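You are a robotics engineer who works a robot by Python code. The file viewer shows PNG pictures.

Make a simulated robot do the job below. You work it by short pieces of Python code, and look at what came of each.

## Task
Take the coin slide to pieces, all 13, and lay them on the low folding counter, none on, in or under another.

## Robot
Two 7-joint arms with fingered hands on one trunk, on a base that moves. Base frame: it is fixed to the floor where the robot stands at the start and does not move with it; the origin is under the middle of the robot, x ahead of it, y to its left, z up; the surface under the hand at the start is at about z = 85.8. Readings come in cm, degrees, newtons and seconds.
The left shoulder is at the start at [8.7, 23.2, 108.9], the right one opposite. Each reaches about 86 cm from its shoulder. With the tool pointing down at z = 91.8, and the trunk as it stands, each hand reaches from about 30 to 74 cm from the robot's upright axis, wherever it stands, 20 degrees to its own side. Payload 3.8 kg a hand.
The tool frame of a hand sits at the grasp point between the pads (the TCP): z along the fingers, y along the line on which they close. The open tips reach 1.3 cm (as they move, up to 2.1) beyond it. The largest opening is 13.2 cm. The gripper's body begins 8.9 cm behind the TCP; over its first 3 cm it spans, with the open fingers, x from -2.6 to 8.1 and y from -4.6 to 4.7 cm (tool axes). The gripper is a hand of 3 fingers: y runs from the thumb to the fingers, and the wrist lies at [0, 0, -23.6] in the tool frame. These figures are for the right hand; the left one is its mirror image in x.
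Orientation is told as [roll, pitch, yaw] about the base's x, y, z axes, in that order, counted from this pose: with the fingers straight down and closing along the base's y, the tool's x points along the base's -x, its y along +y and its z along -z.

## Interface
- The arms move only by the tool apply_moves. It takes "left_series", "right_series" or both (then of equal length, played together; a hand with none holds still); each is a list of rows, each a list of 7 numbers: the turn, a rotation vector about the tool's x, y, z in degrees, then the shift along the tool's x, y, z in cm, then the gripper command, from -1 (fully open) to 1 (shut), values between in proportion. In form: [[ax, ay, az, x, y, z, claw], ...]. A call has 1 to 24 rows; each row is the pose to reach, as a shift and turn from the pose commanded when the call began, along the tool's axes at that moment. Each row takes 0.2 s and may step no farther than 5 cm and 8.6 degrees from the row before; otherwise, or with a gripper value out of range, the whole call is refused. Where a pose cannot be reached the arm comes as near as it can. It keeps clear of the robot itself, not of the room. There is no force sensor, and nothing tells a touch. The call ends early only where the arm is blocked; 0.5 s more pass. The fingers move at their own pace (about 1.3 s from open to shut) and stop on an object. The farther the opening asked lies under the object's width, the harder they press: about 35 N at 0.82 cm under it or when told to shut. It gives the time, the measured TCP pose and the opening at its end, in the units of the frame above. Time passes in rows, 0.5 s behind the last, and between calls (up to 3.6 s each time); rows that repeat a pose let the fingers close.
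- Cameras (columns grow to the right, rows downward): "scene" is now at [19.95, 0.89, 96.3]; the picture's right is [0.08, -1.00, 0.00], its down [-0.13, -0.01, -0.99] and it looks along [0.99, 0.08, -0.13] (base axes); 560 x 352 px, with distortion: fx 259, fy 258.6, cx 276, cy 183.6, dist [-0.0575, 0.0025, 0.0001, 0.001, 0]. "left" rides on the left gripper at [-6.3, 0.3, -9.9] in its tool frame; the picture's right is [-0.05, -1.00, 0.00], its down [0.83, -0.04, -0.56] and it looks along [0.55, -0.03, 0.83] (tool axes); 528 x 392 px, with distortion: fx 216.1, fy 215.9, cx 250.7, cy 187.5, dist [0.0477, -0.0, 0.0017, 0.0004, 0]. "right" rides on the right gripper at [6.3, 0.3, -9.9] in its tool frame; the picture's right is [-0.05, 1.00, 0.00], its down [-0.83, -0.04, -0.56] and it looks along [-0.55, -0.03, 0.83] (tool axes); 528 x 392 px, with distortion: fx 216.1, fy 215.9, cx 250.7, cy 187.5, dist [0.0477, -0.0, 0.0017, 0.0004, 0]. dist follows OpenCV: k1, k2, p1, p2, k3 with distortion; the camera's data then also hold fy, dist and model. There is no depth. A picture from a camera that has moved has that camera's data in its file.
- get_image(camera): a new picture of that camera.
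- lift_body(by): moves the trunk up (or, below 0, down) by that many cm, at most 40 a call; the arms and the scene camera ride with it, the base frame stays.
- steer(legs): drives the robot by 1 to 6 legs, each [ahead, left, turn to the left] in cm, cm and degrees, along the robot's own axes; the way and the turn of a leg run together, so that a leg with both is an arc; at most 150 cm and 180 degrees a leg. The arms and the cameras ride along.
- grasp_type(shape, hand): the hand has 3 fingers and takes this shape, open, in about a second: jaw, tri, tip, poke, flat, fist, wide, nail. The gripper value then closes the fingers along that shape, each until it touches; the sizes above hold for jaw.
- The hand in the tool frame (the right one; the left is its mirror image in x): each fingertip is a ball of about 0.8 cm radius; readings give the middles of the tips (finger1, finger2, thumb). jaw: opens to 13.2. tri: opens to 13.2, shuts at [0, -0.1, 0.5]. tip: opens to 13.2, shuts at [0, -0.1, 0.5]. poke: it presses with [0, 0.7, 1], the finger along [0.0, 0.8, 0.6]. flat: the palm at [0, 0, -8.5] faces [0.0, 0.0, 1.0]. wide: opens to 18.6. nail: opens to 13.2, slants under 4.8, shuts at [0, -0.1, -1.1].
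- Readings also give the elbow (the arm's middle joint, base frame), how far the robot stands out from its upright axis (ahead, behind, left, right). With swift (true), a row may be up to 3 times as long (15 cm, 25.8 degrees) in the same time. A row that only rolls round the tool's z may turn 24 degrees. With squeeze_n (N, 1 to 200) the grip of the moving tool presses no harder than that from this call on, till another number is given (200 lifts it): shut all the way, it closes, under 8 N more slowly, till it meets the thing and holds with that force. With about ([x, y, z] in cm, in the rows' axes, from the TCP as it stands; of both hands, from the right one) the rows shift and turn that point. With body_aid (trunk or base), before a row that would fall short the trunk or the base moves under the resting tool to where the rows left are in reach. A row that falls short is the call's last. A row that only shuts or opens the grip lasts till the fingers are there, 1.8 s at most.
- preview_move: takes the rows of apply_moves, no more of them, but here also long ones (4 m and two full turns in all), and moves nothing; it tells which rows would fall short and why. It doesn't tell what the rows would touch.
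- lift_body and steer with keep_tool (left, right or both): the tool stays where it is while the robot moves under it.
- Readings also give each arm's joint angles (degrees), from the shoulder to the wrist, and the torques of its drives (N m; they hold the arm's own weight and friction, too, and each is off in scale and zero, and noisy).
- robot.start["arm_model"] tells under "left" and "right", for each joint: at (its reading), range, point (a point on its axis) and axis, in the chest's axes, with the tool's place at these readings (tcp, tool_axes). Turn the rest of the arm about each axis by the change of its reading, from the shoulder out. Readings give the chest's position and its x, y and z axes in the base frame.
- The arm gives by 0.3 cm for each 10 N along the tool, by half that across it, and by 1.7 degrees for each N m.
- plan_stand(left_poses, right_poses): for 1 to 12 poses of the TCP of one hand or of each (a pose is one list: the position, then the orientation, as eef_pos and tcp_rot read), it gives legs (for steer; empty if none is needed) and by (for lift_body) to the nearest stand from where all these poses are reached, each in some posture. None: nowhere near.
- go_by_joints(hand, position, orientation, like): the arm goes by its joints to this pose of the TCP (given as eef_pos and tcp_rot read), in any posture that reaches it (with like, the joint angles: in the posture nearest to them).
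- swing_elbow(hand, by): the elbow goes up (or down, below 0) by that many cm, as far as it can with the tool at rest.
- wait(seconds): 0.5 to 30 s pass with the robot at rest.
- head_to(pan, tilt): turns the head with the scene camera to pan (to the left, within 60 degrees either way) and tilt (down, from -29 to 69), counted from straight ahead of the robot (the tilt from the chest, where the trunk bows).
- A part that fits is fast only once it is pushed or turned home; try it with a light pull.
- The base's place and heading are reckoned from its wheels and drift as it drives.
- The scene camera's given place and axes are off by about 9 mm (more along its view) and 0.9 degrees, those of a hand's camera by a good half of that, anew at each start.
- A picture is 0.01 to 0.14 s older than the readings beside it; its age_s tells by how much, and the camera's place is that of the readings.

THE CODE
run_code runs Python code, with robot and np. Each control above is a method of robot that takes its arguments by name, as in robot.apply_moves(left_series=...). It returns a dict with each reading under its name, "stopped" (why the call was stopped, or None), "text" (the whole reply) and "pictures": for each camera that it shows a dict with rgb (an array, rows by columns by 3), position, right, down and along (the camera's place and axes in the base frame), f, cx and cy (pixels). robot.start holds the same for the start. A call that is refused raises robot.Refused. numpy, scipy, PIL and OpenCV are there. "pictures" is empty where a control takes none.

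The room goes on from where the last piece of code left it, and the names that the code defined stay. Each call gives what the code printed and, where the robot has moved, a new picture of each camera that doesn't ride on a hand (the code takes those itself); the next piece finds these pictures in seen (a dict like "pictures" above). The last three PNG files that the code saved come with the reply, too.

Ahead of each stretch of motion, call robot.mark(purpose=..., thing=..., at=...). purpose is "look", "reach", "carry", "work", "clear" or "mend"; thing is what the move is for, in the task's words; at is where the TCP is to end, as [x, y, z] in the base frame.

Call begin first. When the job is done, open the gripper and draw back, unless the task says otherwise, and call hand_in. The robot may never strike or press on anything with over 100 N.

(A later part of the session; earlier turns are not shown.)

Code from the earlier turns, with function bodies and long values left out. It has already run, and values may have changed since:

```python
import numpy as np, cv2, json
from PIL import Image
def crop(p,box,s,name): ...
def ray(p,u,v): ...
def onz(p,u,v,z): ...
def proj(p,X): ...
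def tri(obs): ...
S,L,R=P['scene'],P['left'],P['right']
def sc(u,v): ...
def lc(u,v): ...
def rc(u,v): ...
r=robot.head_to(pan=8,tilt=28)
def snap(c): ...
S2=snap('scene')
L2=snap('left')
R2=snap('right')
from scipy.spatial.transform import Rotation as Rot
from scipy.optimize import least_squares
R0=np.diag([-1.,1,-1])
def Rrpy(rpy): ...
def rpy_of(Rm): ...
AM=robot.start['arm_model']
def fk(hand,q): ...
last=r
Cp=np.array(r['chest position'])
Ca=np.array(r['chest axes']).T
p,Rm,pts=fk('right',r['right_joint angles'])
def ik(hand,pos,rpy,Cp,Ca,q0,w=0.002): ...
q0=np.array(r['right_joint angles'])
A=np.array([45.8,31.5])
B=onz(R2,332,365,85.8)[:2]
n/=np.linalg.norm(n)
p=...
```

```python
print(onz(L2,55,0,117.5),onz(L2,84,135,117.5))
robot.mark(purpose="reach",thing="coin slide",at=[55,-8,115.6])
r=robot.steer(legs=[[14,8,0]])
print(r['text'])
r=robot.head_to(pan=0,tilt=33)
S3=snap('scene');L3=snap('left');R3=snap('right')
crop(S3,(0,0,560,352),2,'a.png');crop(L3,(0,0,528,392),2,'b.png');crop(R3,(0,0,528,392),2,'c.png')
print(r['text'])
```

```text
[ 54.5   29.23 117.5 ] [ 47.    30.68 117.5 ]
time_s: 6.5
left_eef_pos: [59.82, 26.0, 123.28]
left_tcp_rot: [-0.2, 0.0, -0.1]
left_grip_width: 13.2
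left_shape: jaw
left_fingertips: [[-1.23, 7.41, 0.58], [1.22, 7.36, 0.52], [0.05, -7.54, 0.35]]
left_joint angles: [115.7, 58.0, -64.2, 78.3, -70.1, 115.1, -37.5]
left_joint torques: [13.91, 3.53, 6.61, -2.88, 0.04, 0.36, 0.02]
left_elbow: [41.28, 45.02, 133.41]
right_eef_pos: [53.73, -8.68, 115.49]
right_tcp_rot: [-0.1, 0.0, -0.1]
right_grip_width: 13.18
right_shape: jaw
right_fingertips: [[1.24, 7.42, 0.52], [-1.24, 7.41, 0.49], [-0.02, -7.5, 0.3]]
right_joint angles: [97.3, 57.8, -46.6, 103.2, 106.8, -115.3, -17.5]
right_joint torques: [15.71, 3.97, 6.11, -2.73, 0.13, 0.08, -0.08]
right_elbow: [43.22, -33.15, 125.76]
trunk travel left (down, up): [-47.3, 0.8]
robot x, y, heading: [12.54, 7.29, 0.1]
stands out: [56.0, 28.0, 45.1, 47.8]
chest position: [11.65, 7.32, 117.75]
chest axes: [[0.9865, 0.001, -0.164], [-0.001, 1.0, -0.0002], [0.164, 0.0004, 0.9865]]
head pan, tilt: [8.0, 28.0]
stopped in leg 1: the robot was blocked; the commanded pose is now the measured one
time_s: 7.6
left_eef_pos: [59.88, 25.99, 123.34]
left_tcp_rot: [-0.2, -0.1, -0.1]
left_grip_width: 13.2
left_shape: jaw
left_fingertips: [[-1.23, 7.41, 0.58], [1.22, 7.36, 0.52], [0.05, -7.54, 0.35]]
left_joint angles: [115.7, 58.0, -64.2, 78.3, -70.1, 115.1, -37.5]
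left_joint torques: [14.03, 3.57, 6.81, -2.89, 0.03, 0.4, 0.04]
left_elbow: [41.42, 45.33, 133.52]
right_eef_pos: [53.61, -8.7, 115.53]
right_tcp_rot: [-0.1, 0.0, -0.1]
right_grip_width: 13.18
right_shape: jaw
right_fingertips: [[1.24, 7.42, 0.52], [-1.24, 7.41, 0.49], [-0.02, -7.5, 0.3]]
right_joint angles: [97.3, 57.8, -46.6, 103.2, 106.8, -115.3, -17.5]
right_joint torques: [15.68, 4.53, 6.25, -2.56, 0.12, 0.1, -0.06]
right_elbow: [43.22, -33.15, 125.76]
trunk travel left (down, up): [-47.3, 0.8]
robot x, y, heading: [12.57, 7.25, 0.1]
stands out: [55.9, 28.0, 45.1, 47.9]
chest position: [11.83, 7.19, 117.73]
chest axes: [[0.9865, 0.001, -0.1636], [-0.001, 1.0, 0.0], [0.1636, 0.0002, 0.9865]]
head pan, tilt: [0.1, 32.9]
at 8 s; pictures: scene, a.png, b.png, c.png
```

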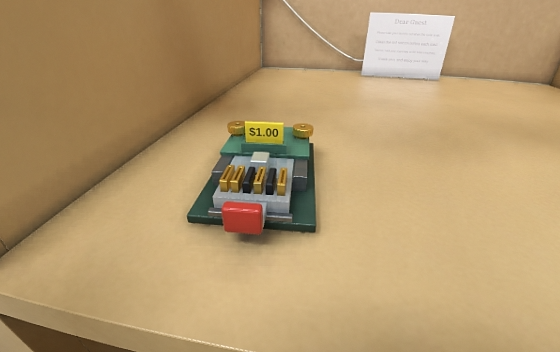

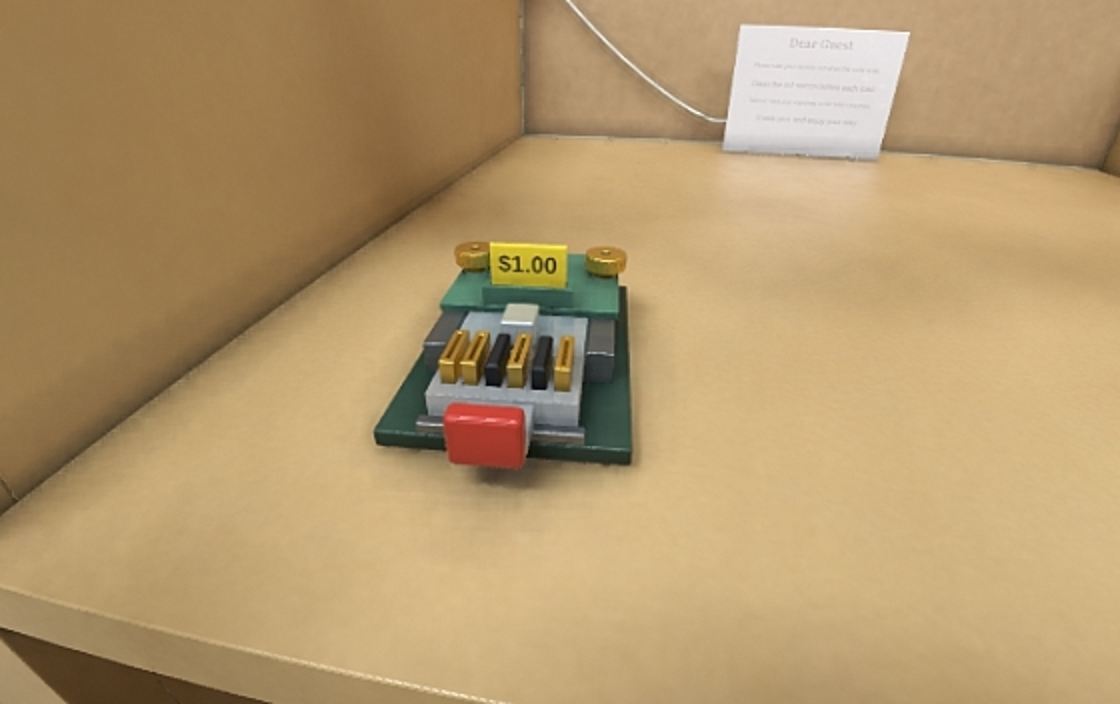

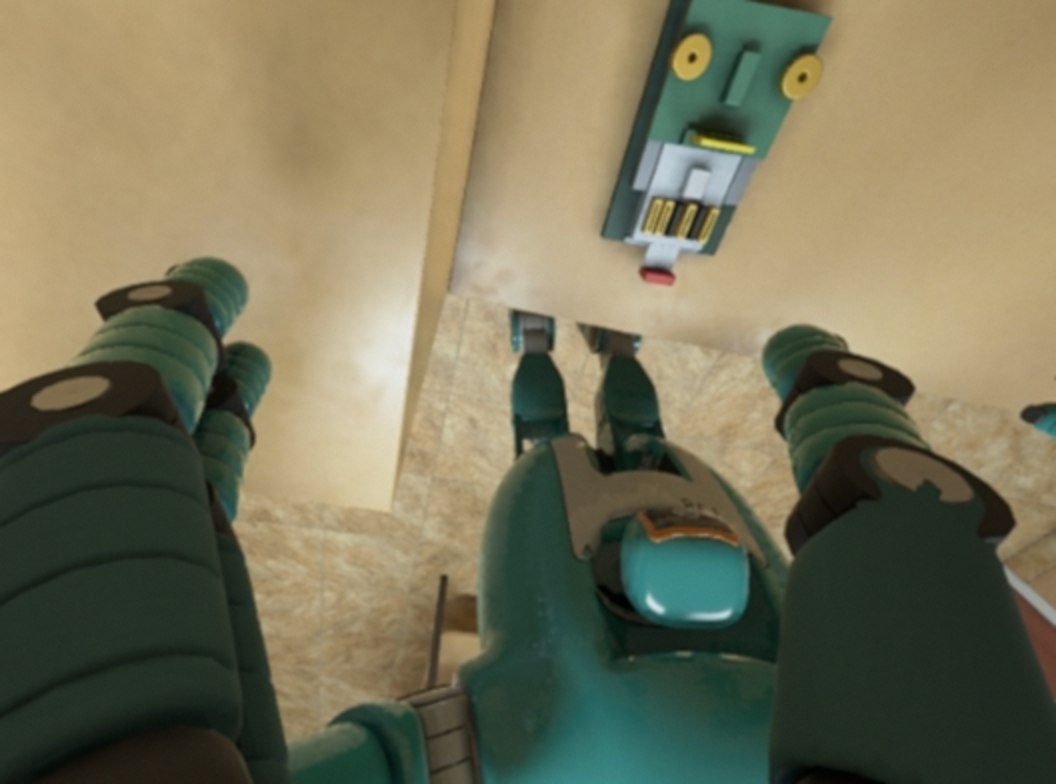

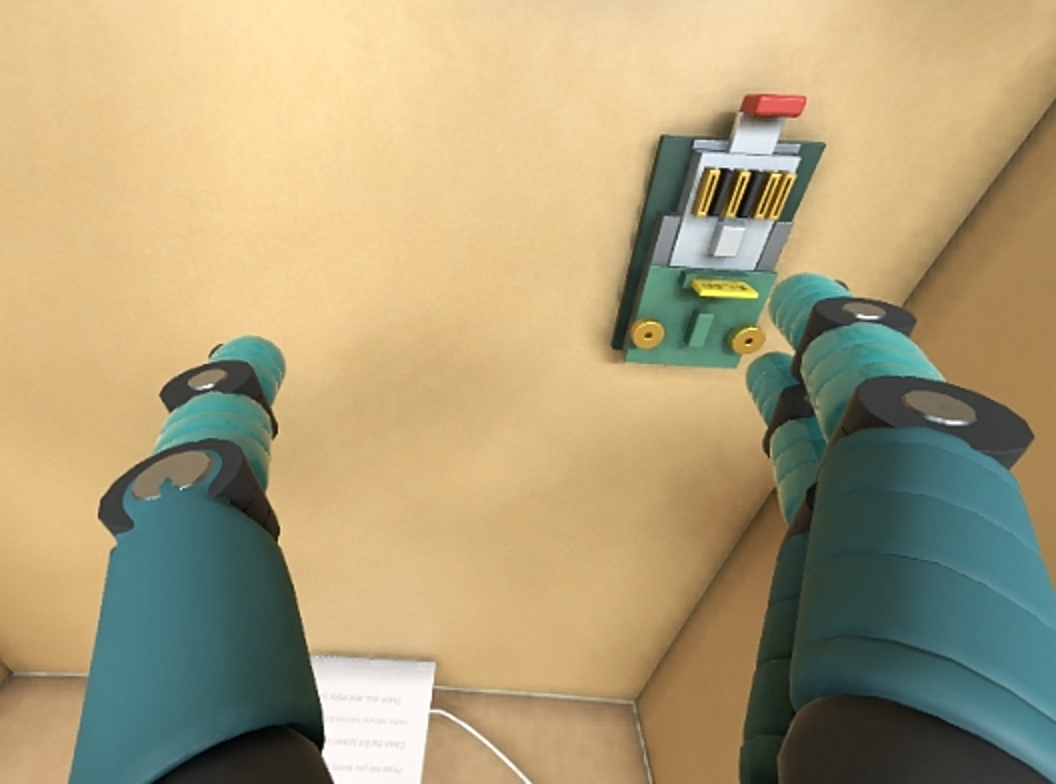

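```python
crop(S3,(180,110,330,245),8,'a.png');crop(L3,(290,0,430,150),8,'b.png');crop(R3,(295,40,425,195),8,'c.png')
```

```text
at 8 s; pictures: a.png, b.png, c.png
```

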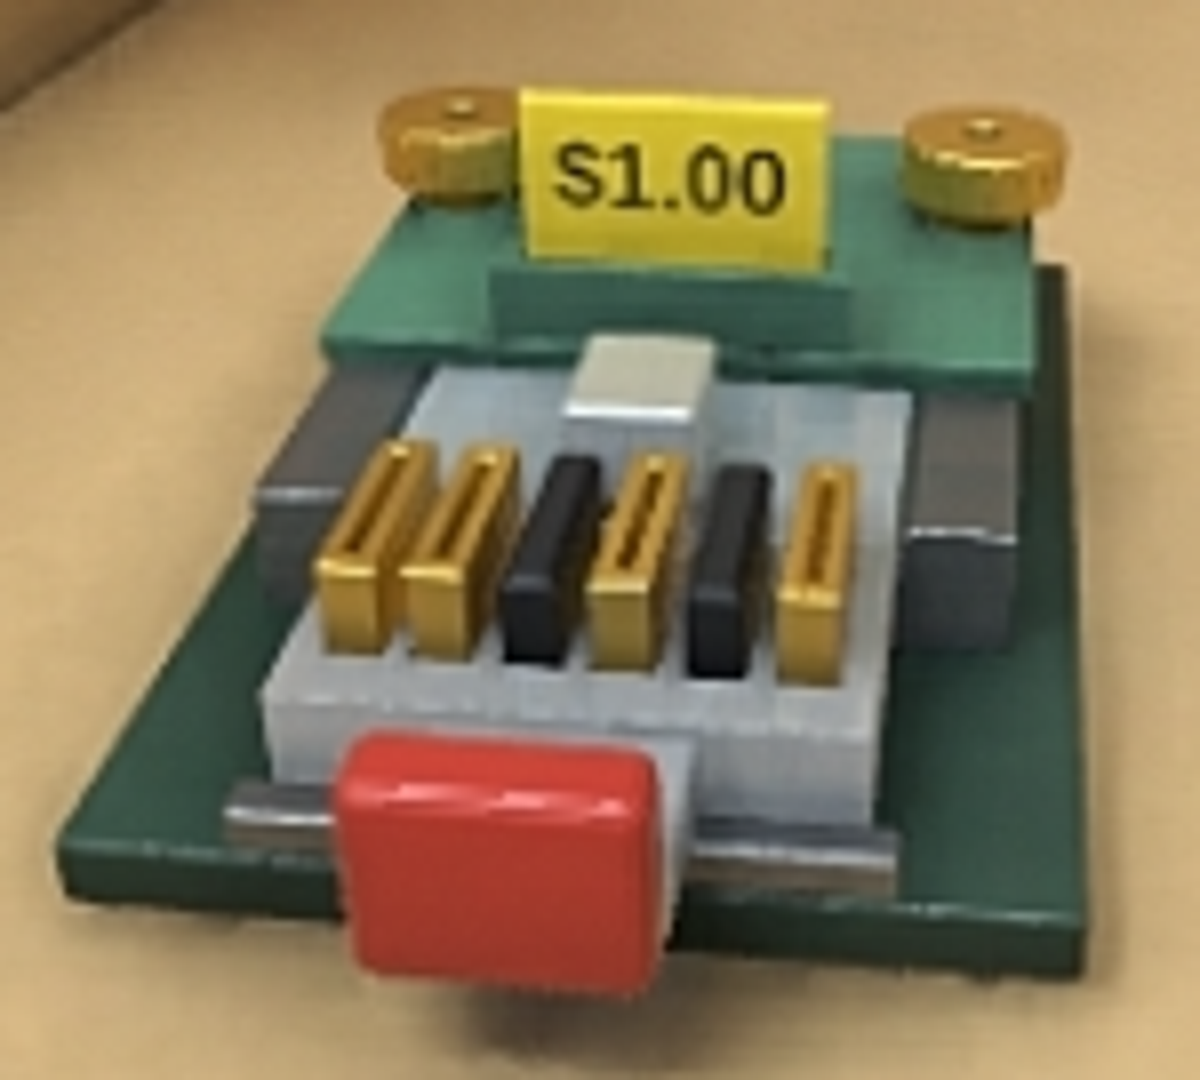

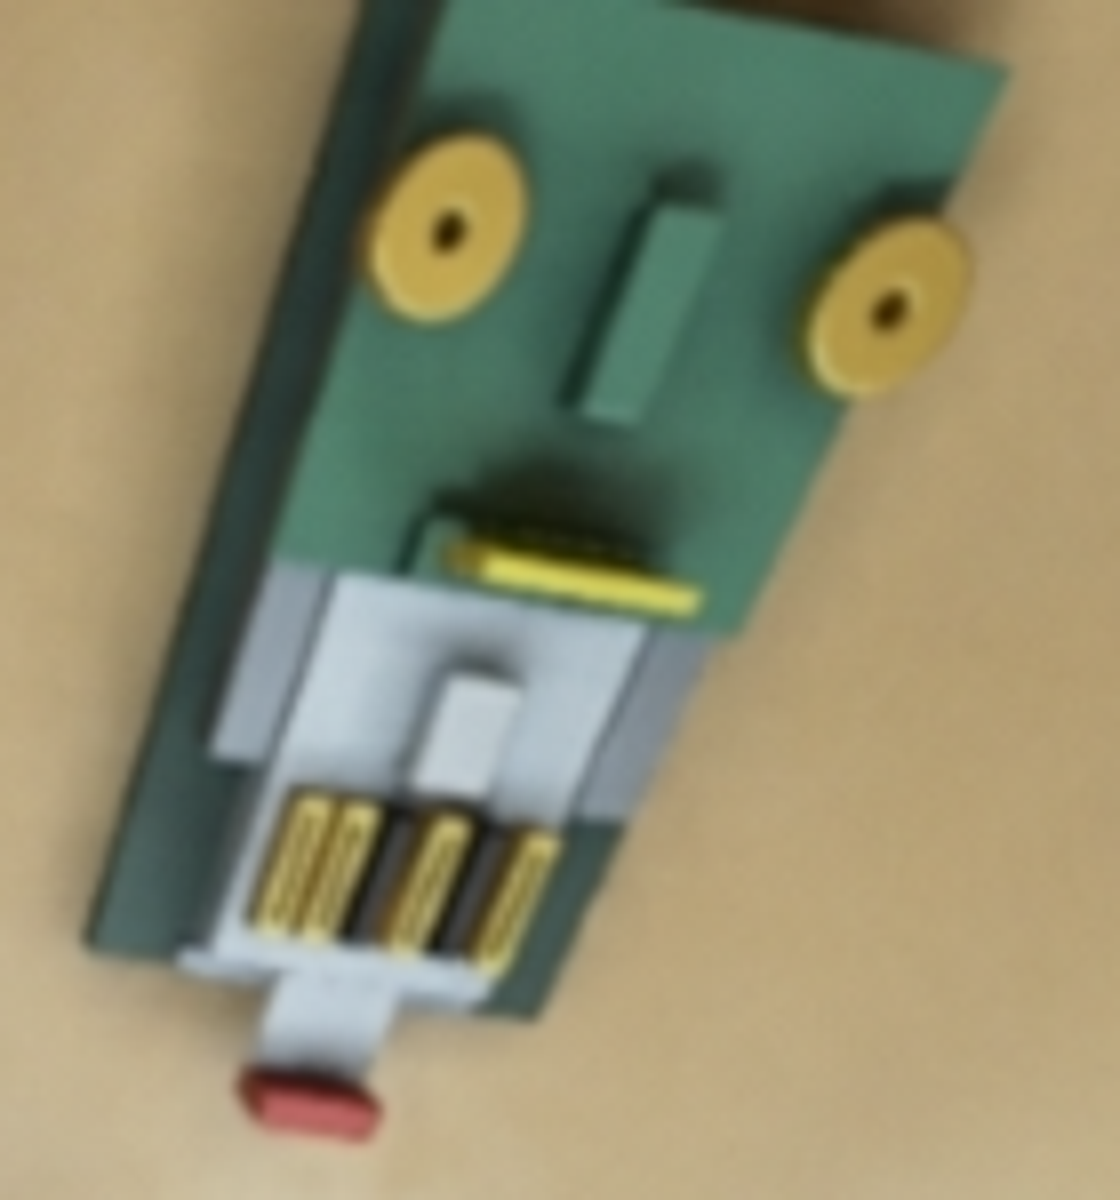

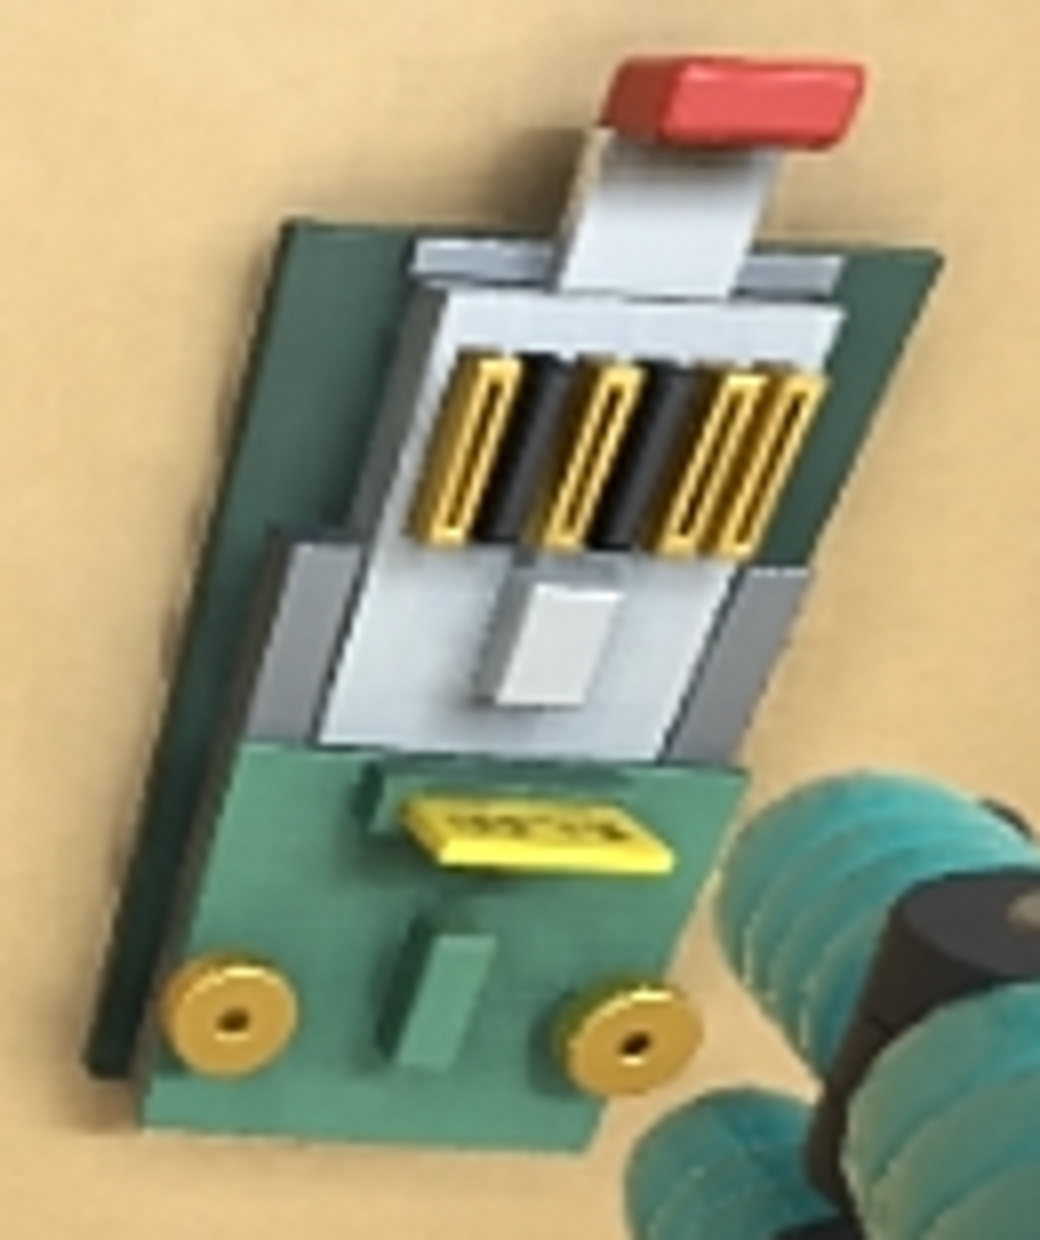

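```python
OBS=[]  # (picture, cam, stand, name, u, v)
def add(p,cam,stand,org,s,d):
    for k,(u,v) in d.items(): OBS.append((p,cam,stand,k,org[0]+(u+.5)/s-.5,org[1]+(v+.5)/s-.5))
add(S3,'scene',1,(180,110),8,dict(bFL=(58,845),bFR=(1085,917),bBR=(1066,265),nL=(461,106),nR=(982,128),tL=(520,95),tR=(830,107),cFL=(322,338),cFR=(1033,372),rR=(1017,536),rL=(254,492),sFL=(262,692),sFR=(880,735),kFL=(563,413),kFR=(697,418),kBL=(591,335),kBR=(716,340),i1F=(347,570),i1B=(412,440),i2F=(434,572),i2B=(494,444),i4F=(620,586),i4B=(663,455),i6F=(810,597),i6B=(832,462)))
add(L3,'left',1,(290,0),8,dict(bFL=(90,945),bFR=(540,1020),nL=(449,231),nR=(889,312),tL=(478,578),tR=(695,614),cFL=(272,555),cFR=(738,638),cBR=(1012,68),rL=(212,756),rR=(625,822),kFL=(415,790),kFR=(487,800),kBL=(450,675),kBR=(522,685),gBL=(665,203),gBR=(723,212),gFL=(582,414),gFR=(634,424),i1B=(317,795),i1F=(277,935),i4B=(455,817),i4F=(405,955),i6B=(543,836),i6F=(487,972)))
add(R3,'right',1,(295,40),8,dict(bFR=(290,220),bFL=(944,253),bBR=(100,1078),nR=(234,1020),nL=(635,1044),tR=(437,845),tL=(675,853),cFR=(243,742),cFL=(749,770),cBR=(143,1127),cBL=(588,1151),rR=(293,545),rL=(812,570),sFR=(447,290),sFL=(846,310),kFR=(533,586),kFL=(623,590),kBR=(497,703),kBL=(582,707),gFR=(437,934),gFL=(494,937),gBR=(392,1066),gBL=(445,1070),i6F=(502,358),i6B=(447,548),i4F=(627,367),i4B=(563,552),i2F=(747,375),i2B=(678,557),i1F=(808,375),i1B=(735,559)))
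add(S,'scene',0,(170,150),8,dict(bFL=(110,508),bFR=(840,543),bBR=(990,354),nR=(893,204),tL=(531,116),tR=(744,119),rR=(842,363),sFR=(690,398),cFR=(895,308)))
add(S2,'scene',0,(195,110),9,dict(bFL=(110,630),bFR=(866,715),bBR=(1027,316),nR=(932,183),tL=(525,120),tR=(763,130),rR=(866,462),sFR=(706,562),cFR=(924,360),cFL=(364,314),sFL=(266,518)))
add(L,'left',0,(260,0),8,dict(bFL=(158,325),bFR=(845,458),sFL=(338,300),sFR=(772,384),i1F=(430,238),i4F=(640,278),i6F=(778,302)))
add(L2,'left',0,(230,0),6,dict(bFL=(262,247),bFR=(666,324),sFL=(360,232),sFR=(615,281),rR=(742,80),i1F=(410,196),i1B=(448,32),i4F=(533,220),i4B=(575,58),i6F=(610,235),i6B=(657,77)))
add(R,'right',0,(330,130),6,dict(bFL=(878,275),bBR=(118,755),nR=(268,783),cBR=(168,820),cFR=(283,594)))
add(R2,'right',0,(0,0),2,dict(nR=(702,441),cBR=(679,456),bFR=(719,287)))
CAMS=['scene','left','right']
def corr(p,c,st=None):
    M=np.array([p['right'],p['down'],p['along']]).T
    q=dict(p); pos=np.array(p['position'])+M@c[:3]; M=M@Rot.from_rotvec(np.radians(c[3:])).as_matrix()
    if st is not None:
        Z=Rot.from_euler('z',st[2],degrees=True).as_matrix(); pos=Z@pos+[st[0],st[1],0]; M=Z@M
    q['position']=pos;q['right'],q['down'],q['along']=M.T; return q
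def pj(p,X):
    X=np.atleast_2d(X)-p['position'];x=X@p['right'];y=X@p['down'];z=X@p['along'];x=x/z;y=y/z
    k=p['dist'];r2=x*x+y*y;f=1+k[0]*r2+k[1]*r2*r2
    return np.stack([p['f']*(x*f+2*k[2]*x*y+k[3]*(r2+2*x*x))+p['cx'],p['fy']*(y*f+k[2]*(r2+2*y*y)+2*k[3]*x*y)+p['cy']],1)
def BA(extra=None,verbose=True):
    global CC,PT
    names=sorted({o[3] for o in OBS}); names=[n for n in names if sum(o[3]==n for o in OBS)>1]
    X0=np.array([tri([(o[0],o[4],o[5]) for o in OBS if o[3]==n])[0] for n in names])
    pics=[];
    for o in OBS:
        if not any(o[0] is q[0] for q in pics): pics.append((o[0],o[1],o[2]))
    G=[(p,c,st,[names.index(o[3]) for o in OBS if o[0] is p and o[3] in names],np.array([o[4:6] for o in OBS if o[0] is p and o[3] in names])) for p,c,st in pics]
    n0=21+6*len(G)
    def f(x):
        C=x[:18].reshape(3,6);X=x[n0:].reshape(-1,3);res=[];J=x[21:n0].reshape(-1,6)
        for j,(p,c,st,idx,uv) in enumerate(G):
            res.append(((pj(corr(p,C[CAMS.index(c)]+J[j],x[18:21] if st==0 else None),X[idx])-uv)/0.5).ravel())
        res+=[C[0]/[.5,.5,.8,.55,.55,.55],C[1]/[.3,.3,.45,.3,.3,.3],C[2]/[.3,.3,.45,.3,.3,.3],x[18:21]/[.4,.4,.4],(J/[.06,.06,.06,.1,.1,.1]).ravel()]
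        D=dict(zip(names,X))
        for grp in (['bFL','bFR','bBR'],['cFL','cFR','cBR','cBL'],['nL','nR'],['tL','tR'],['i1F','i1B','i2F','i2B','i4F','i4B','i6F','i6B'],['gFL','gFR','gBL','gBR'],['kFL','kFR','kBL','kBR'],['sFL','sFR'],['rL','rR']):
            z=np.array([D[k][2] for k in grp if k in D]);res.append((z-z.mean())/0.03)
        if extra: res.append(extra(C,D))
        return np.concatenate(res)
    s=least_squares(f,np.r_[np.zeros(n0),X0.ravel()],loss='soft_l1')
    CC=dict(zip(CAMS,s.x[:18].reshape(3,6)));PT=dict(zip(names,s.x[n0:].reshape(-1,3)))
    if verbose:
        print('rms',np.sqrt(np.mean(s.fun**2)),CC,s.x[18:21])
        for k in names: print(k,PT[k])
BA()
```

```text
rms 0.48591503481602216 {'scene': array([0.44, 0.82, 0.97, 0.26, 0.25, 0.18]), 'left': array([-0.27,  0.18,  0.32, -0.49, -0.27, -0.08]), 'right': array([-0.11,  0.13,  0.21, -0.03, -0.26, -0.13])} [0.03 0.04 0.06]
bBR [70.06  1.27 87.47]
bFL [52.95 15.39 87.47]
bFR [51.57  3.24 87.49]
cBR [70.24  1.99 89.79]
cFL [62.02 13.57 89.78]
cFR [60.8   3.   89.79]
gBL [68.1   8.13 91.19]
gBR [67.98  6.98 91.19]
gFL [64.83  8.47 91.19]
gFR [64.69  7.33 91.19]
i1B [57.41 11.5  90.55]
i1F [54.22 11.78 90.55]
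i2B [57.28 10.42 90.55]
i2F [54.17 10.75 90.55]
i4B [57.04  8.25 90.54]
i4F [53.86  8.55 90.56]
i6B [56.77  6.1  90.55]
i6F [53.61  6.39 90.55]
kBL [60.04  9.34 90.76]
kBR [59.87  7.63 90.76]
kFL [57.74  9.51 90.76]
kFR [57.56  7.79 90.76]
nL [67.58 12.05 91.36]
nR [66.57  3.29 91.35]
rL [58.03 13.79 89.38]
rR [56.88  3.65 89.38]
sFL [53.42 12.79 89.39]
sFR [52.59  5.65 89.4 ]
tL [62.11 10.39 93.48]
tR [61.66  5.98 93.48]
at 8 s; pictures: none, as the robot has not moved
```

```python
from scipy.ndimage import uniform_filter1d
cur=np.array([53.67,-8.69,115.51,-0.1,0.0,-0.1,13.2])  # commanded x,y,z,roll,pitch,yaw,width
LOG=[]
def plan(wps,start=None,sm=1.6):
    st=np.array(cur if start is None else start,float);T=[0];Ps=[st]
    for w in wps:
        a=Ps[-1];b=np.array([a[i] if w[i] is None else w[i] for i in range(7)],float)
        v=w[7] if len(w)>7 else 4.0; om=w[8] if len(w)>8 else 8.0
        ang=np.degrees(Rot.from_matrix(Rrpy(a[3:6]).T@Rrpy(b[3:6])).magnitude()); ang=max(ang,abs(b[5]-a[5]))
        T.append(T[-1]+max(np.linalg.norm(b[:3]-a[:3])/v,ang/om,abs(b[6]-a[6])/2.0,0.05));Ps.append(b)
    Ps=np.array(Ps);N=int(np.ceil(T[-1]+sm-1e-6));k=20
    tt=np.arange(N*k+1)/k; sc_=T[-1]/(N-sm)
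    Y=np.stack([np.interp((tt-sm/2)*sc_,T,Ps[:,i]) for i in range(7)],1)
    if sm>0: Y=uniform_filter1d(Y,int(sm*k)|1,axis=0,mode='nearest')
    Y=Y[k::k];Y[-1]=Ps[-1];return Y
def rows_of(Y,c):
    Rc=Rrpy(c[3:6]);out=[]
    for y in Y:
        out.append([*np.degrees(Rot.from_matrix(Rc.T@Rrpy(y[3:6])).as_rotvec()),*(Rc.T@(y[:3]-c[:3])),float(np.clip(1-y[6]/6.6,-1,1))])
    return [[float(v) for v in o] for o in out]
def show(r):
    print('t',r['time_s'],'cmd',cur,'meas',r['right_eef_pos'],r['right_tcp_rot'],'w',r['right_grip_width'],'stop',r['stopped'])
    print('   tips',r['right_fingertips'],'q',r['right_joint angles'],'tq',r['right_joint torques'],'elb',r['right_elbow'],'chest',r['chest position'])
def run(Y,**kw):
    global cur,last
    Y=np.array(Y,float)
    for i in range(0,len(Y),24):
        r=robot.apply_moves(right_series=rows_of(Y[i:i+24],cur),**kw);last=r
        cur=Y[i:i+24][-1].copy();LOG.append((cur.copy(),r['right_eef_pos'],r['right_tcp_rot']))
        if r['stopped']:
            print(r['text']);raise RuntimeError('stopped')
    show(r);return r
def go(wps,sm=1.6,**kw): return run(plan(wps,sm=sm),**kw)
def prev(wps): print(robot.preview_move(right_series=rows_of(plan(wps),cur))['text'])
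W=[(60.5,4,106,0,0,70,5),(62.05,8.17,101,0,0,83.7,3.5)]
print(plan(W));prev(W)
robot.mark(purpose="reach",thing="price tag",at=[62.05,8.17,92.8])
r=go(W)
R4=snap('right');S4=snap('scene');crop(R4,(0,0,528,392),2,'a.png')
```

```text
[[ 53.9   -8.27 115.19  -0.1    0.     2.24  12.93]
 [ 54.53  -7.09 114.31  -0.09   0.     8.72  12.17]
 [ 55.25  -5.76 113.32  -0.08   0.    16.07  11.31]
 [ 55.96  -4.43 112.32  -0.07   0.    23.42  10.45]
 [ 56.68  -3.1  111.32  -0.06   0.    30.77   9.59]
 [ 57.39  -1.77 110.32  -0.05   0.    38.12   8.73]
 [ 58.11  -0.44 109.33  -0.03   0.    45.48   7.87]
 [ 58.83   0.89 108.33  -0.02   0.    52.83   7.01]
 [ 59.54   2.22 107.33  -0.01   0.    60.18   6.15]
 [ 60.27   3.62 106.21  -0.     0.    67.53   5.29]
 [ 61.05   5.49 104.21  -0.     0.    74.88   4.47]
 [ 61.79   7.46 101.85  -0.     0.    81.36   3.76]
 [ 62.05   8.17 101.     0.     0.    83.7    3.5 ]]
every row is in reach
right fingertips at the last pose, as now bent (base frame): [[54.4, 7.8, 100.6], [54.7, 10.2, 100.6], [69.4, 7.4, 100.7]]
t 10.6 cmd [ 62.05   8.17 101.     0.     0.    83.7    3.5 ] meas [61.96, 8.12, 101.05] [-0.2, 0.0, 83.9] w 2.97 stop None
   tips [[1.24, 2.1, 0.32], [-1.21, 2.06, 0.42], [0.05, -1.78, 0.17]] q [100.8, 29.6, -69.7, 76.8, 93.3, -94.9, -105.4] tq [17.9, 5.6, 6.87, -1.62, -0.01, 0.22, -0.01] elb [48.22, -18.29, 121.76] chest [11.8, 7.18, 117.71]
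at 11 s; pictures: scene, a.png
```

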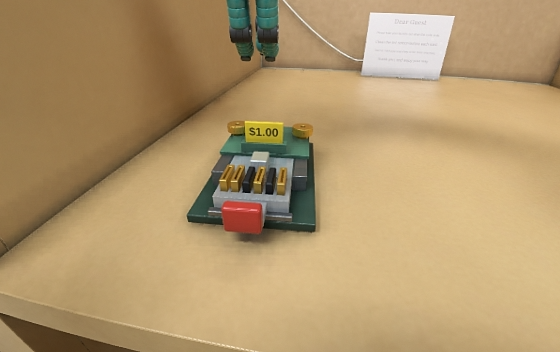

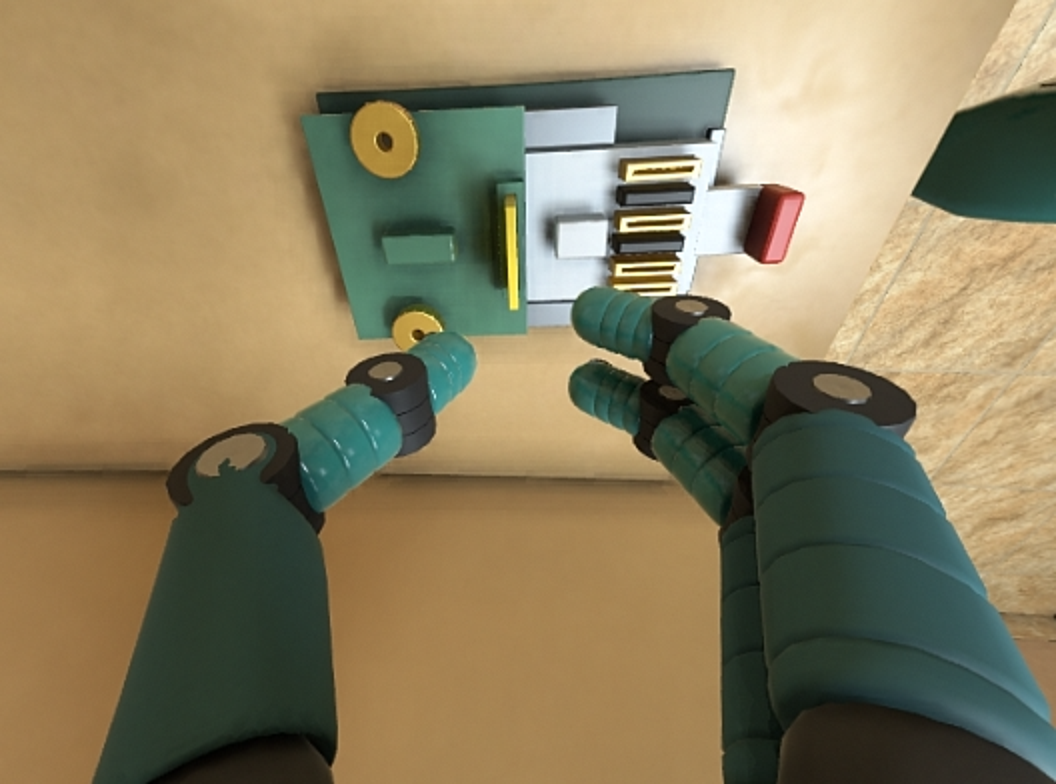

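```python
crop(R4,(145,25,285,185),8,'a.png');crop(R4,(265,25,410,185),8,'b.png');crop(S4,(205,0,305,100),10,'c.png')
```

```text
at 11 s; pictures: a.png, b.png, c.png
```

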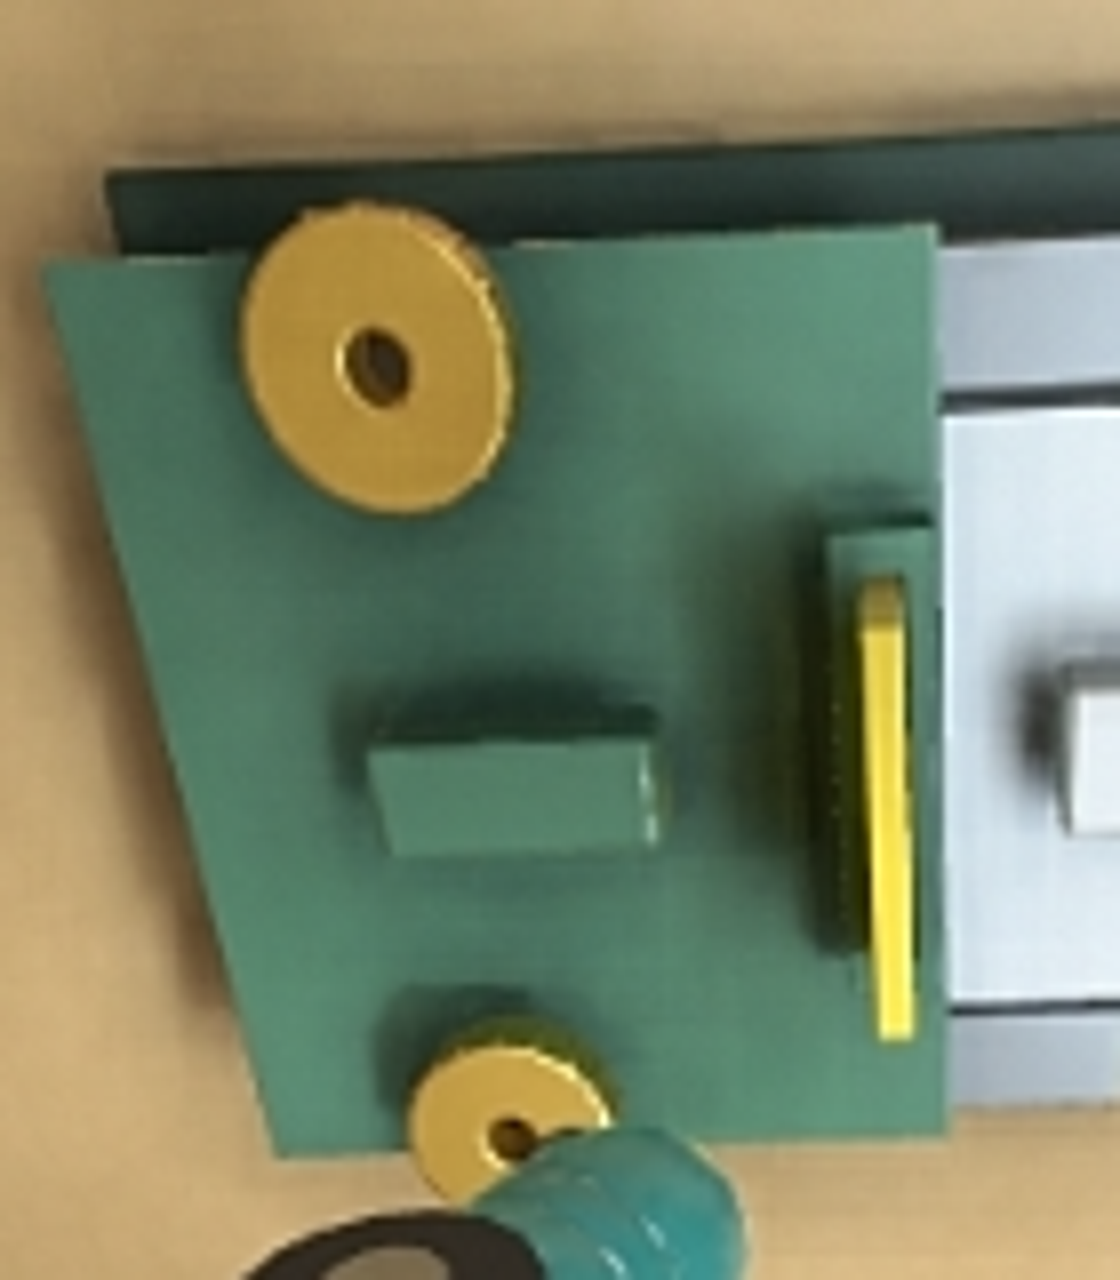

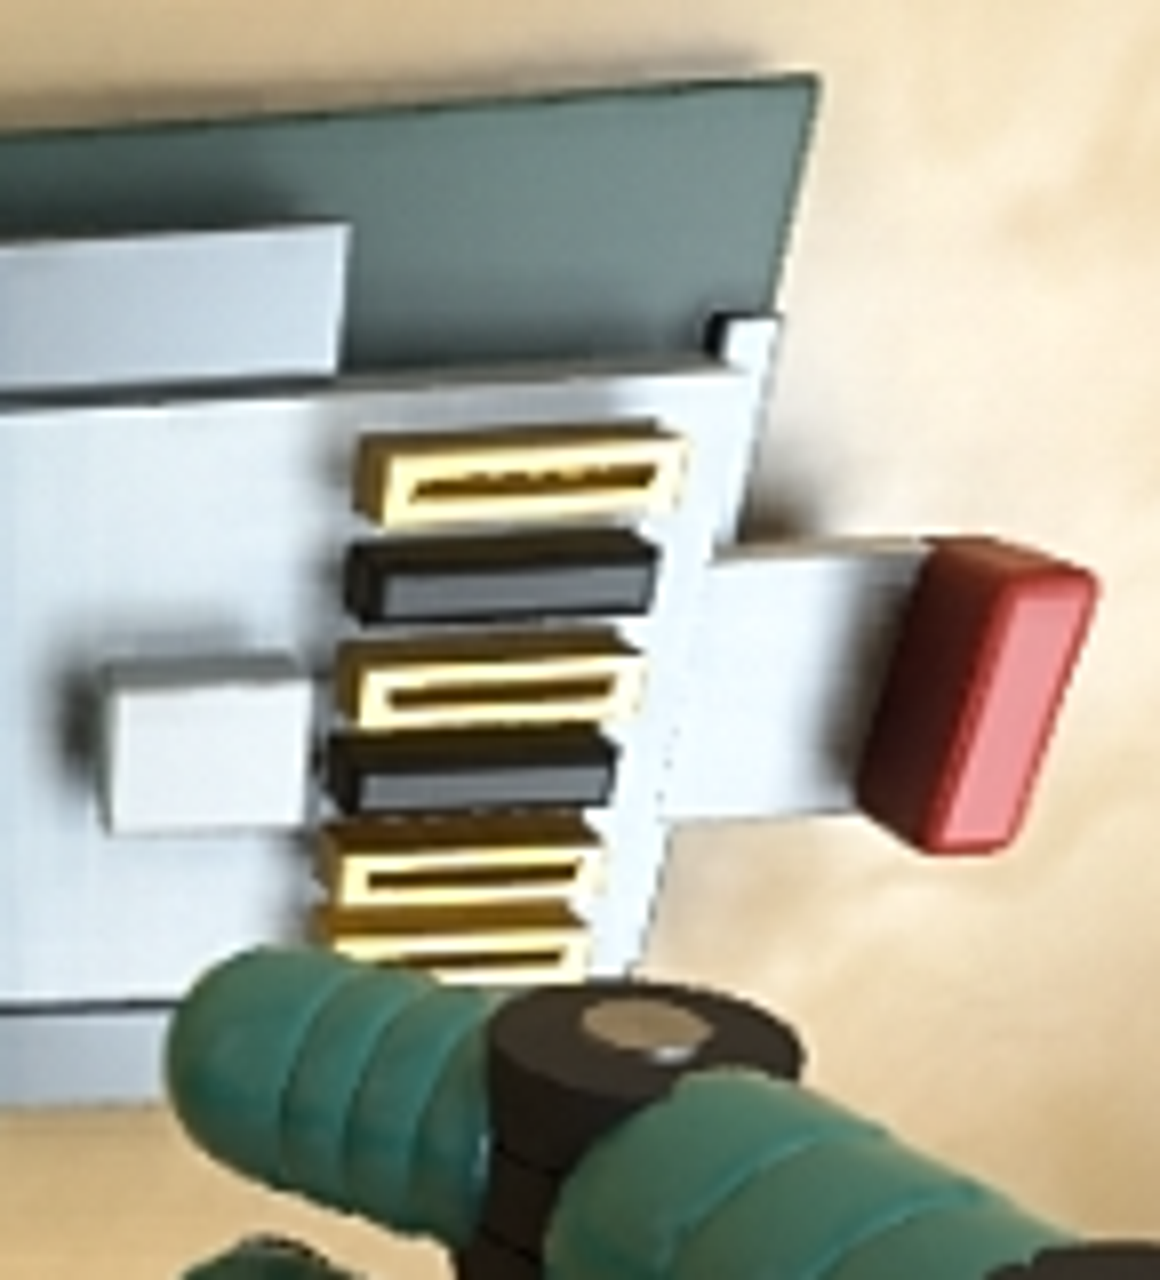

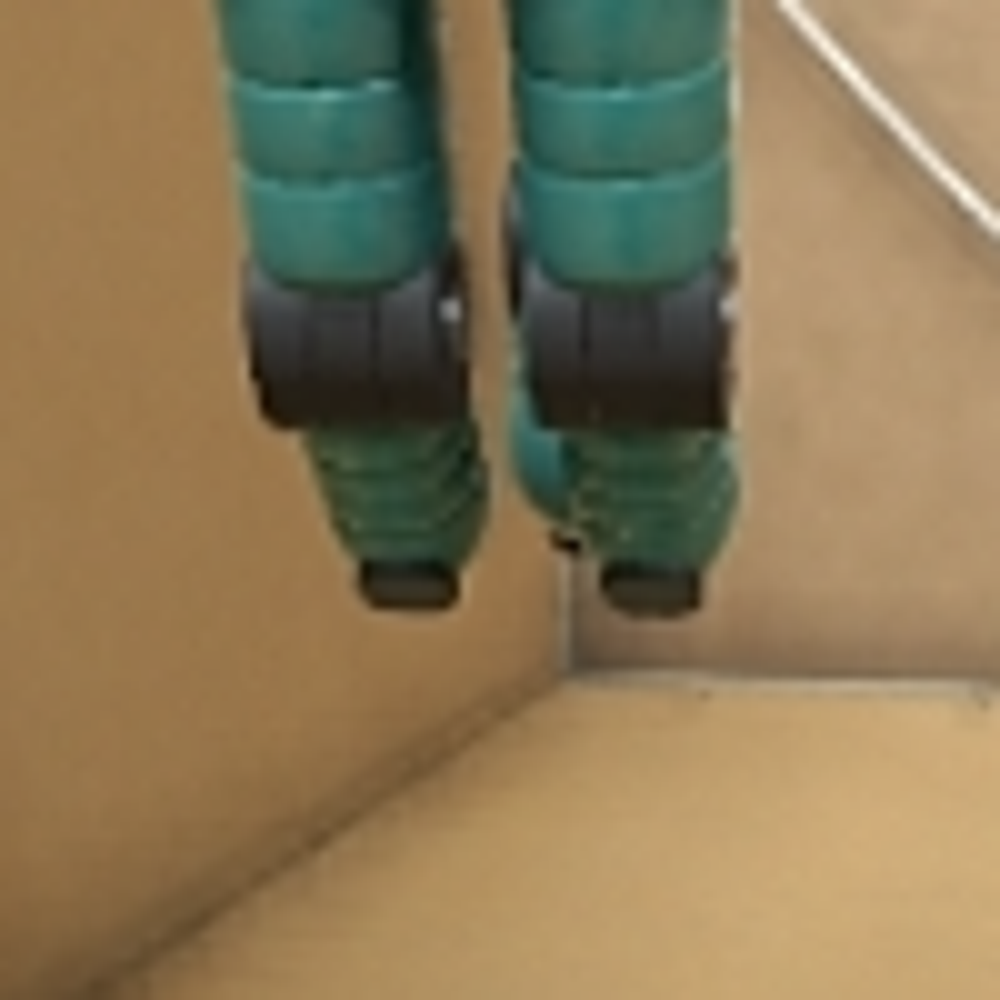

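```python
add(R4,'right',1,(145,25),8,dict(bBR=(106,180),cBR=(43,266),cFR=(937,226),cFL=(948,1137),cBL=(277,1160),nR=(377,367),nL=(511,1138),tR=(902,628),tL=(913,1040),gBR=(369,748),gFR=(656,738),gBL=(392,857),gFL=(660,845)))
add(R4,'right',1,(265,25),8,dict(bFR=(820,78),rR=(350,226),sFR=(748,372),kBR=(107,690),kFR=(310,678),kBL=(111,835),kFL=(305,824),i6B=(385,492),i6F=(686,470),i4B=(359,700),i4F=(641,684),i2B=(343,882),i2F=(600,868),i1B=(337,965),i1F=(587,953)))
BA()
def C(p,cam='right'): return corr(p,CC[cam])
def sphere_outline(p,c,rad):
    d=c-p['position'];D=np.linalg.norm(d);d=d/D;a=np.cross(d,[0.3,0.5,0.81]);a/=np.linalg.norm(a);b=np.cross(d,a)
    t=np.linspace(0,2*np.pi,60)[:,None];return pj(p,c-d*rad*rad/D+rad*np.sqrt(1-rad*rad/D/D)*(np.cos(t)*a+np.sin(t)*b))
def overlay(p,box,s,name,curves=(),pts=()):
    im=np.array(Image.fromarray(p['rgb']).crop(box).resize(((box[2]-box[0])*s,(box[3]-box[1])*s),Image.BICUBIC))
    T=lambda uv:((np.array(uv)-box[:2]+.5)*s-.5).round().astype(np.int32)
    for c in curves: cv2.polylines(im,[T(c)],True,(255,0,255),1,cv2.LINE_AA)
    for q in pts: cv2.drawMarker(im,tuple(int(v) for v in T(q)),(255,0,0),cv2.MARKER_CROSS,10,1)
    Image.fromarray(im).save(name)
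def tipsW(r): return np.array(r['right_eef_pos'])+np.array(r['right_fingertips'])@Rrpy(r['right_tcp_rot']).T
tw=tipsW(last);print(tw)
overlay(R4,(170,130,350,230),7,'a.png',[sphere_outline(C(R4),t,0.8) for t in tw])
overlay(S4,(205,0,305,100),10,'b.png',[sphere_outline(C(S4,'scene'),t,0.8) for t in tw])
```

```text
rms 0.533380454273215 {'scene': array([0.42, 1.35, 0.72, 0.36, 0.35, 0.17]), 'left': array([-0.44,  0.16,  0.29, -0.53, -0.29, -0.03]), 'right': array([-0.27,  0.15, -0.06,  0.23, -0.51, -0.3 ])} [-0.18  0.04  0.  ]
bBR [70.1   1.11 86.97]
bFL [52.74 15.45 86.96]
bFR [51.32  3.16 86.98]
cBL [71.47 12.62 89.31]
cBR [70.22  1.83 89.32]
cFL [61.92 13.6  89.31]
cFR [60.7   2.89 89.31]
gBL [68.06  8.12 90.74]
gBR [67.93  6.88 90.73]
gFL [64.79  8.46 90.74]
gFR [64.6   7.25 90.73]
i1B [57.23 11.49 90.07]
i1F [54.04 11.8  90.07]
i2B [57.09 10.39 90.07]
i2F [53.97 10.74 90.07]
i4B [56.88  8.2  90.06]
i4F [53.67  8.53 90.07]
i6B [56.6   6.01 90.07]
i6F [53.41  6.33 90.07]
kBL [59.9   9.29 90.28]
kBR [59.77  7.57 90.28]
kFL [57.58  9.49 90.28]
kFR [57.46  7.76 90.28]
nL [67.56 12.02 90.9 ]
nR [66.55  3.16 90.9 ]
rL [57.89 13.82 88.89]
rR [56.73  3.55 88.88]
sFL [53.22 12.82 88.88]
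sFR [52.4   5.61 88.89]
tL [62.03 10.38 93.06]
tR [61.56  5.94 93.06]
[[ 59.74   7.11 100.72]
 [ 60.04   9.54 100.62]
 [ 63.73   7.88 100.89]]
at 11 s; pictures: a.png, b.png
```

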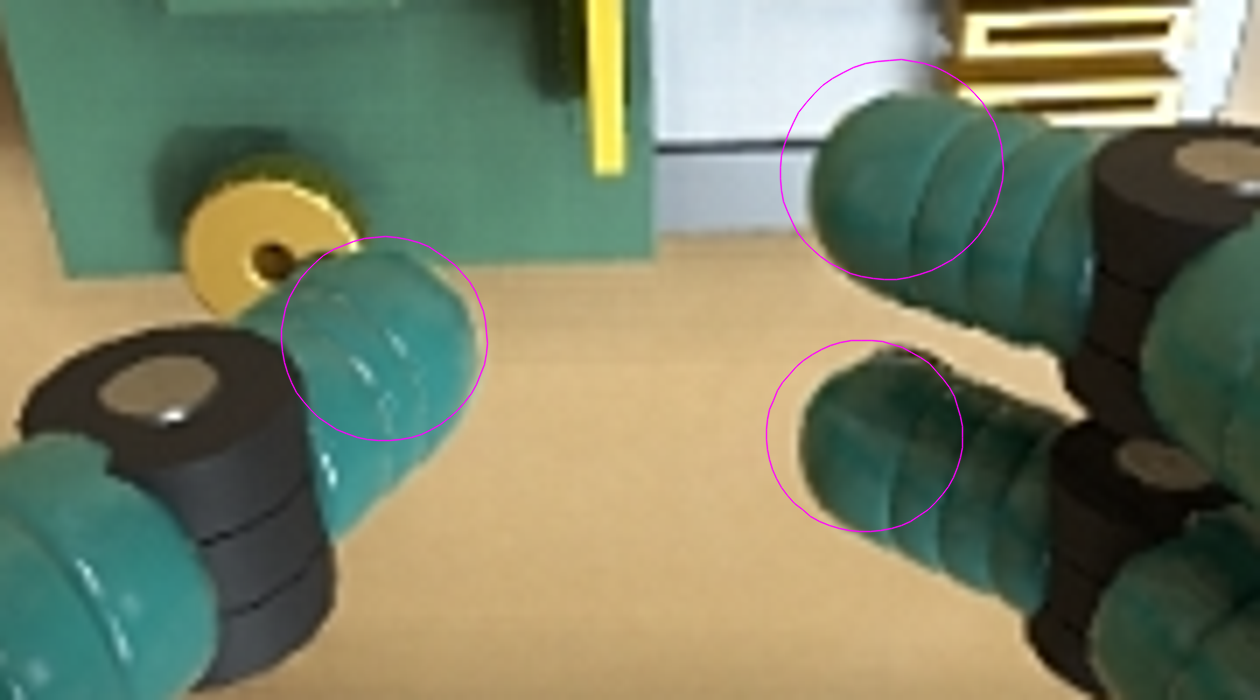

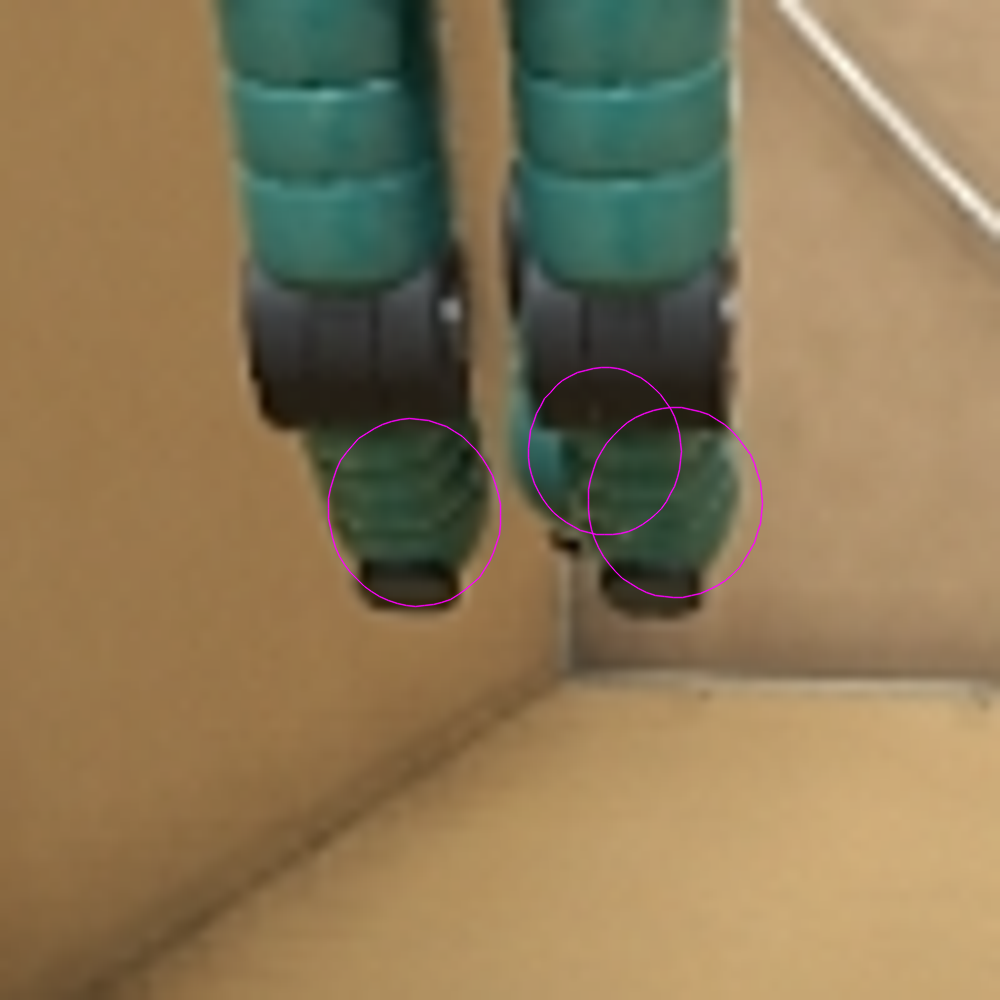

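```python
robot.mark(purpose="reach",thing="price tag",at=[62.0,8.14,92.4])
go([(62.0,8.14,94.5,0,0,83.7,2.6,3.5),(62.0,8.14,92.4,0,0,83.7,2.6,1.8)])
def grip(w,**kw):
    y=cur.copy();y[6]=w;return run([y],**kw)
grip(0,squeeze_n=8)
R5=snap('right')
robot.mark(purpose="work",thing="price tag",at=[62.0,8.14,93.8])
go([(None,None,93.8,0,0,None,0,0.7)],sm=1)
R6=snap('right');S6=snap('scene');crop(R5,(100,60,430,260),4,'a.png');crop(R6,(100,60,430,260),4,'b.png');crop(S6,(180,80,330,245),6,'c.png')
```

```text
t 11.9 cmd [62.    8.14 92.4   0.    0.   83.7   2.6 ] meas [61.96, 8.21, 92.46] [-0.2, 0.1, 83.8] w 2.61 stop None
   tips [[1.26, 2.16, 0.45], [-1.24, 2.03, 0.47], [-0.02, -2.08, 0.35]] q [93.8, 27.8, -74.2, 77.8, 87.6, -87.6, -104.9] tq [17.89, 4.89, 6.52, -0.9, -0.01, 0.17, -0.02] elb [48.24, -18.52, 117.46] chest [11.81, 7.18, 117.71]
t 13.6 cmd [62.    8.14 92.4   0.    0.   83.7   0.  ] meas [61.96, 8.18, 92.42] [-0.2, 0.1, 83.8] w 0.13 stop None
   tips [[1.19, 0.79, 0.44], [-1.12, 0.76, 0.51], [0.04, -0.87, 0.46]] q [93.7, 27.8, -74.2, 77.8, 87.5, -87.5, -104.9] tq [18.1, 4.17, 6.59, -1.25, 0.1, 0.11, -0.07] elb [48.28, -18.48, 117.38] chest [11.8, 7.19, 117.71]
t 14.6 cmd [62.    8.14 93.8   0.    0.   83.7   0.  ] meas [61.88, 8.06, 93.67] [-0.2, 0.1, 83.8] w 0.04 stop None
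   tips [[1.19, 0.79, 0.44], [-1.12, 0.76, 0.51], [0.04, -0.87, 0.46]] q [94.8, 28.3, -73.3, 78.1, 88.4, -88.8, -104.8] tq [18.51, 5.04, 6.95, -1.27, 0.11, 0.09, -0.03] elb [48.46, -18.72, 118.23] chest [11.81, 7.19, 117.71]
at 15 s; pictures: scene, a.png, b.png, c.png
```

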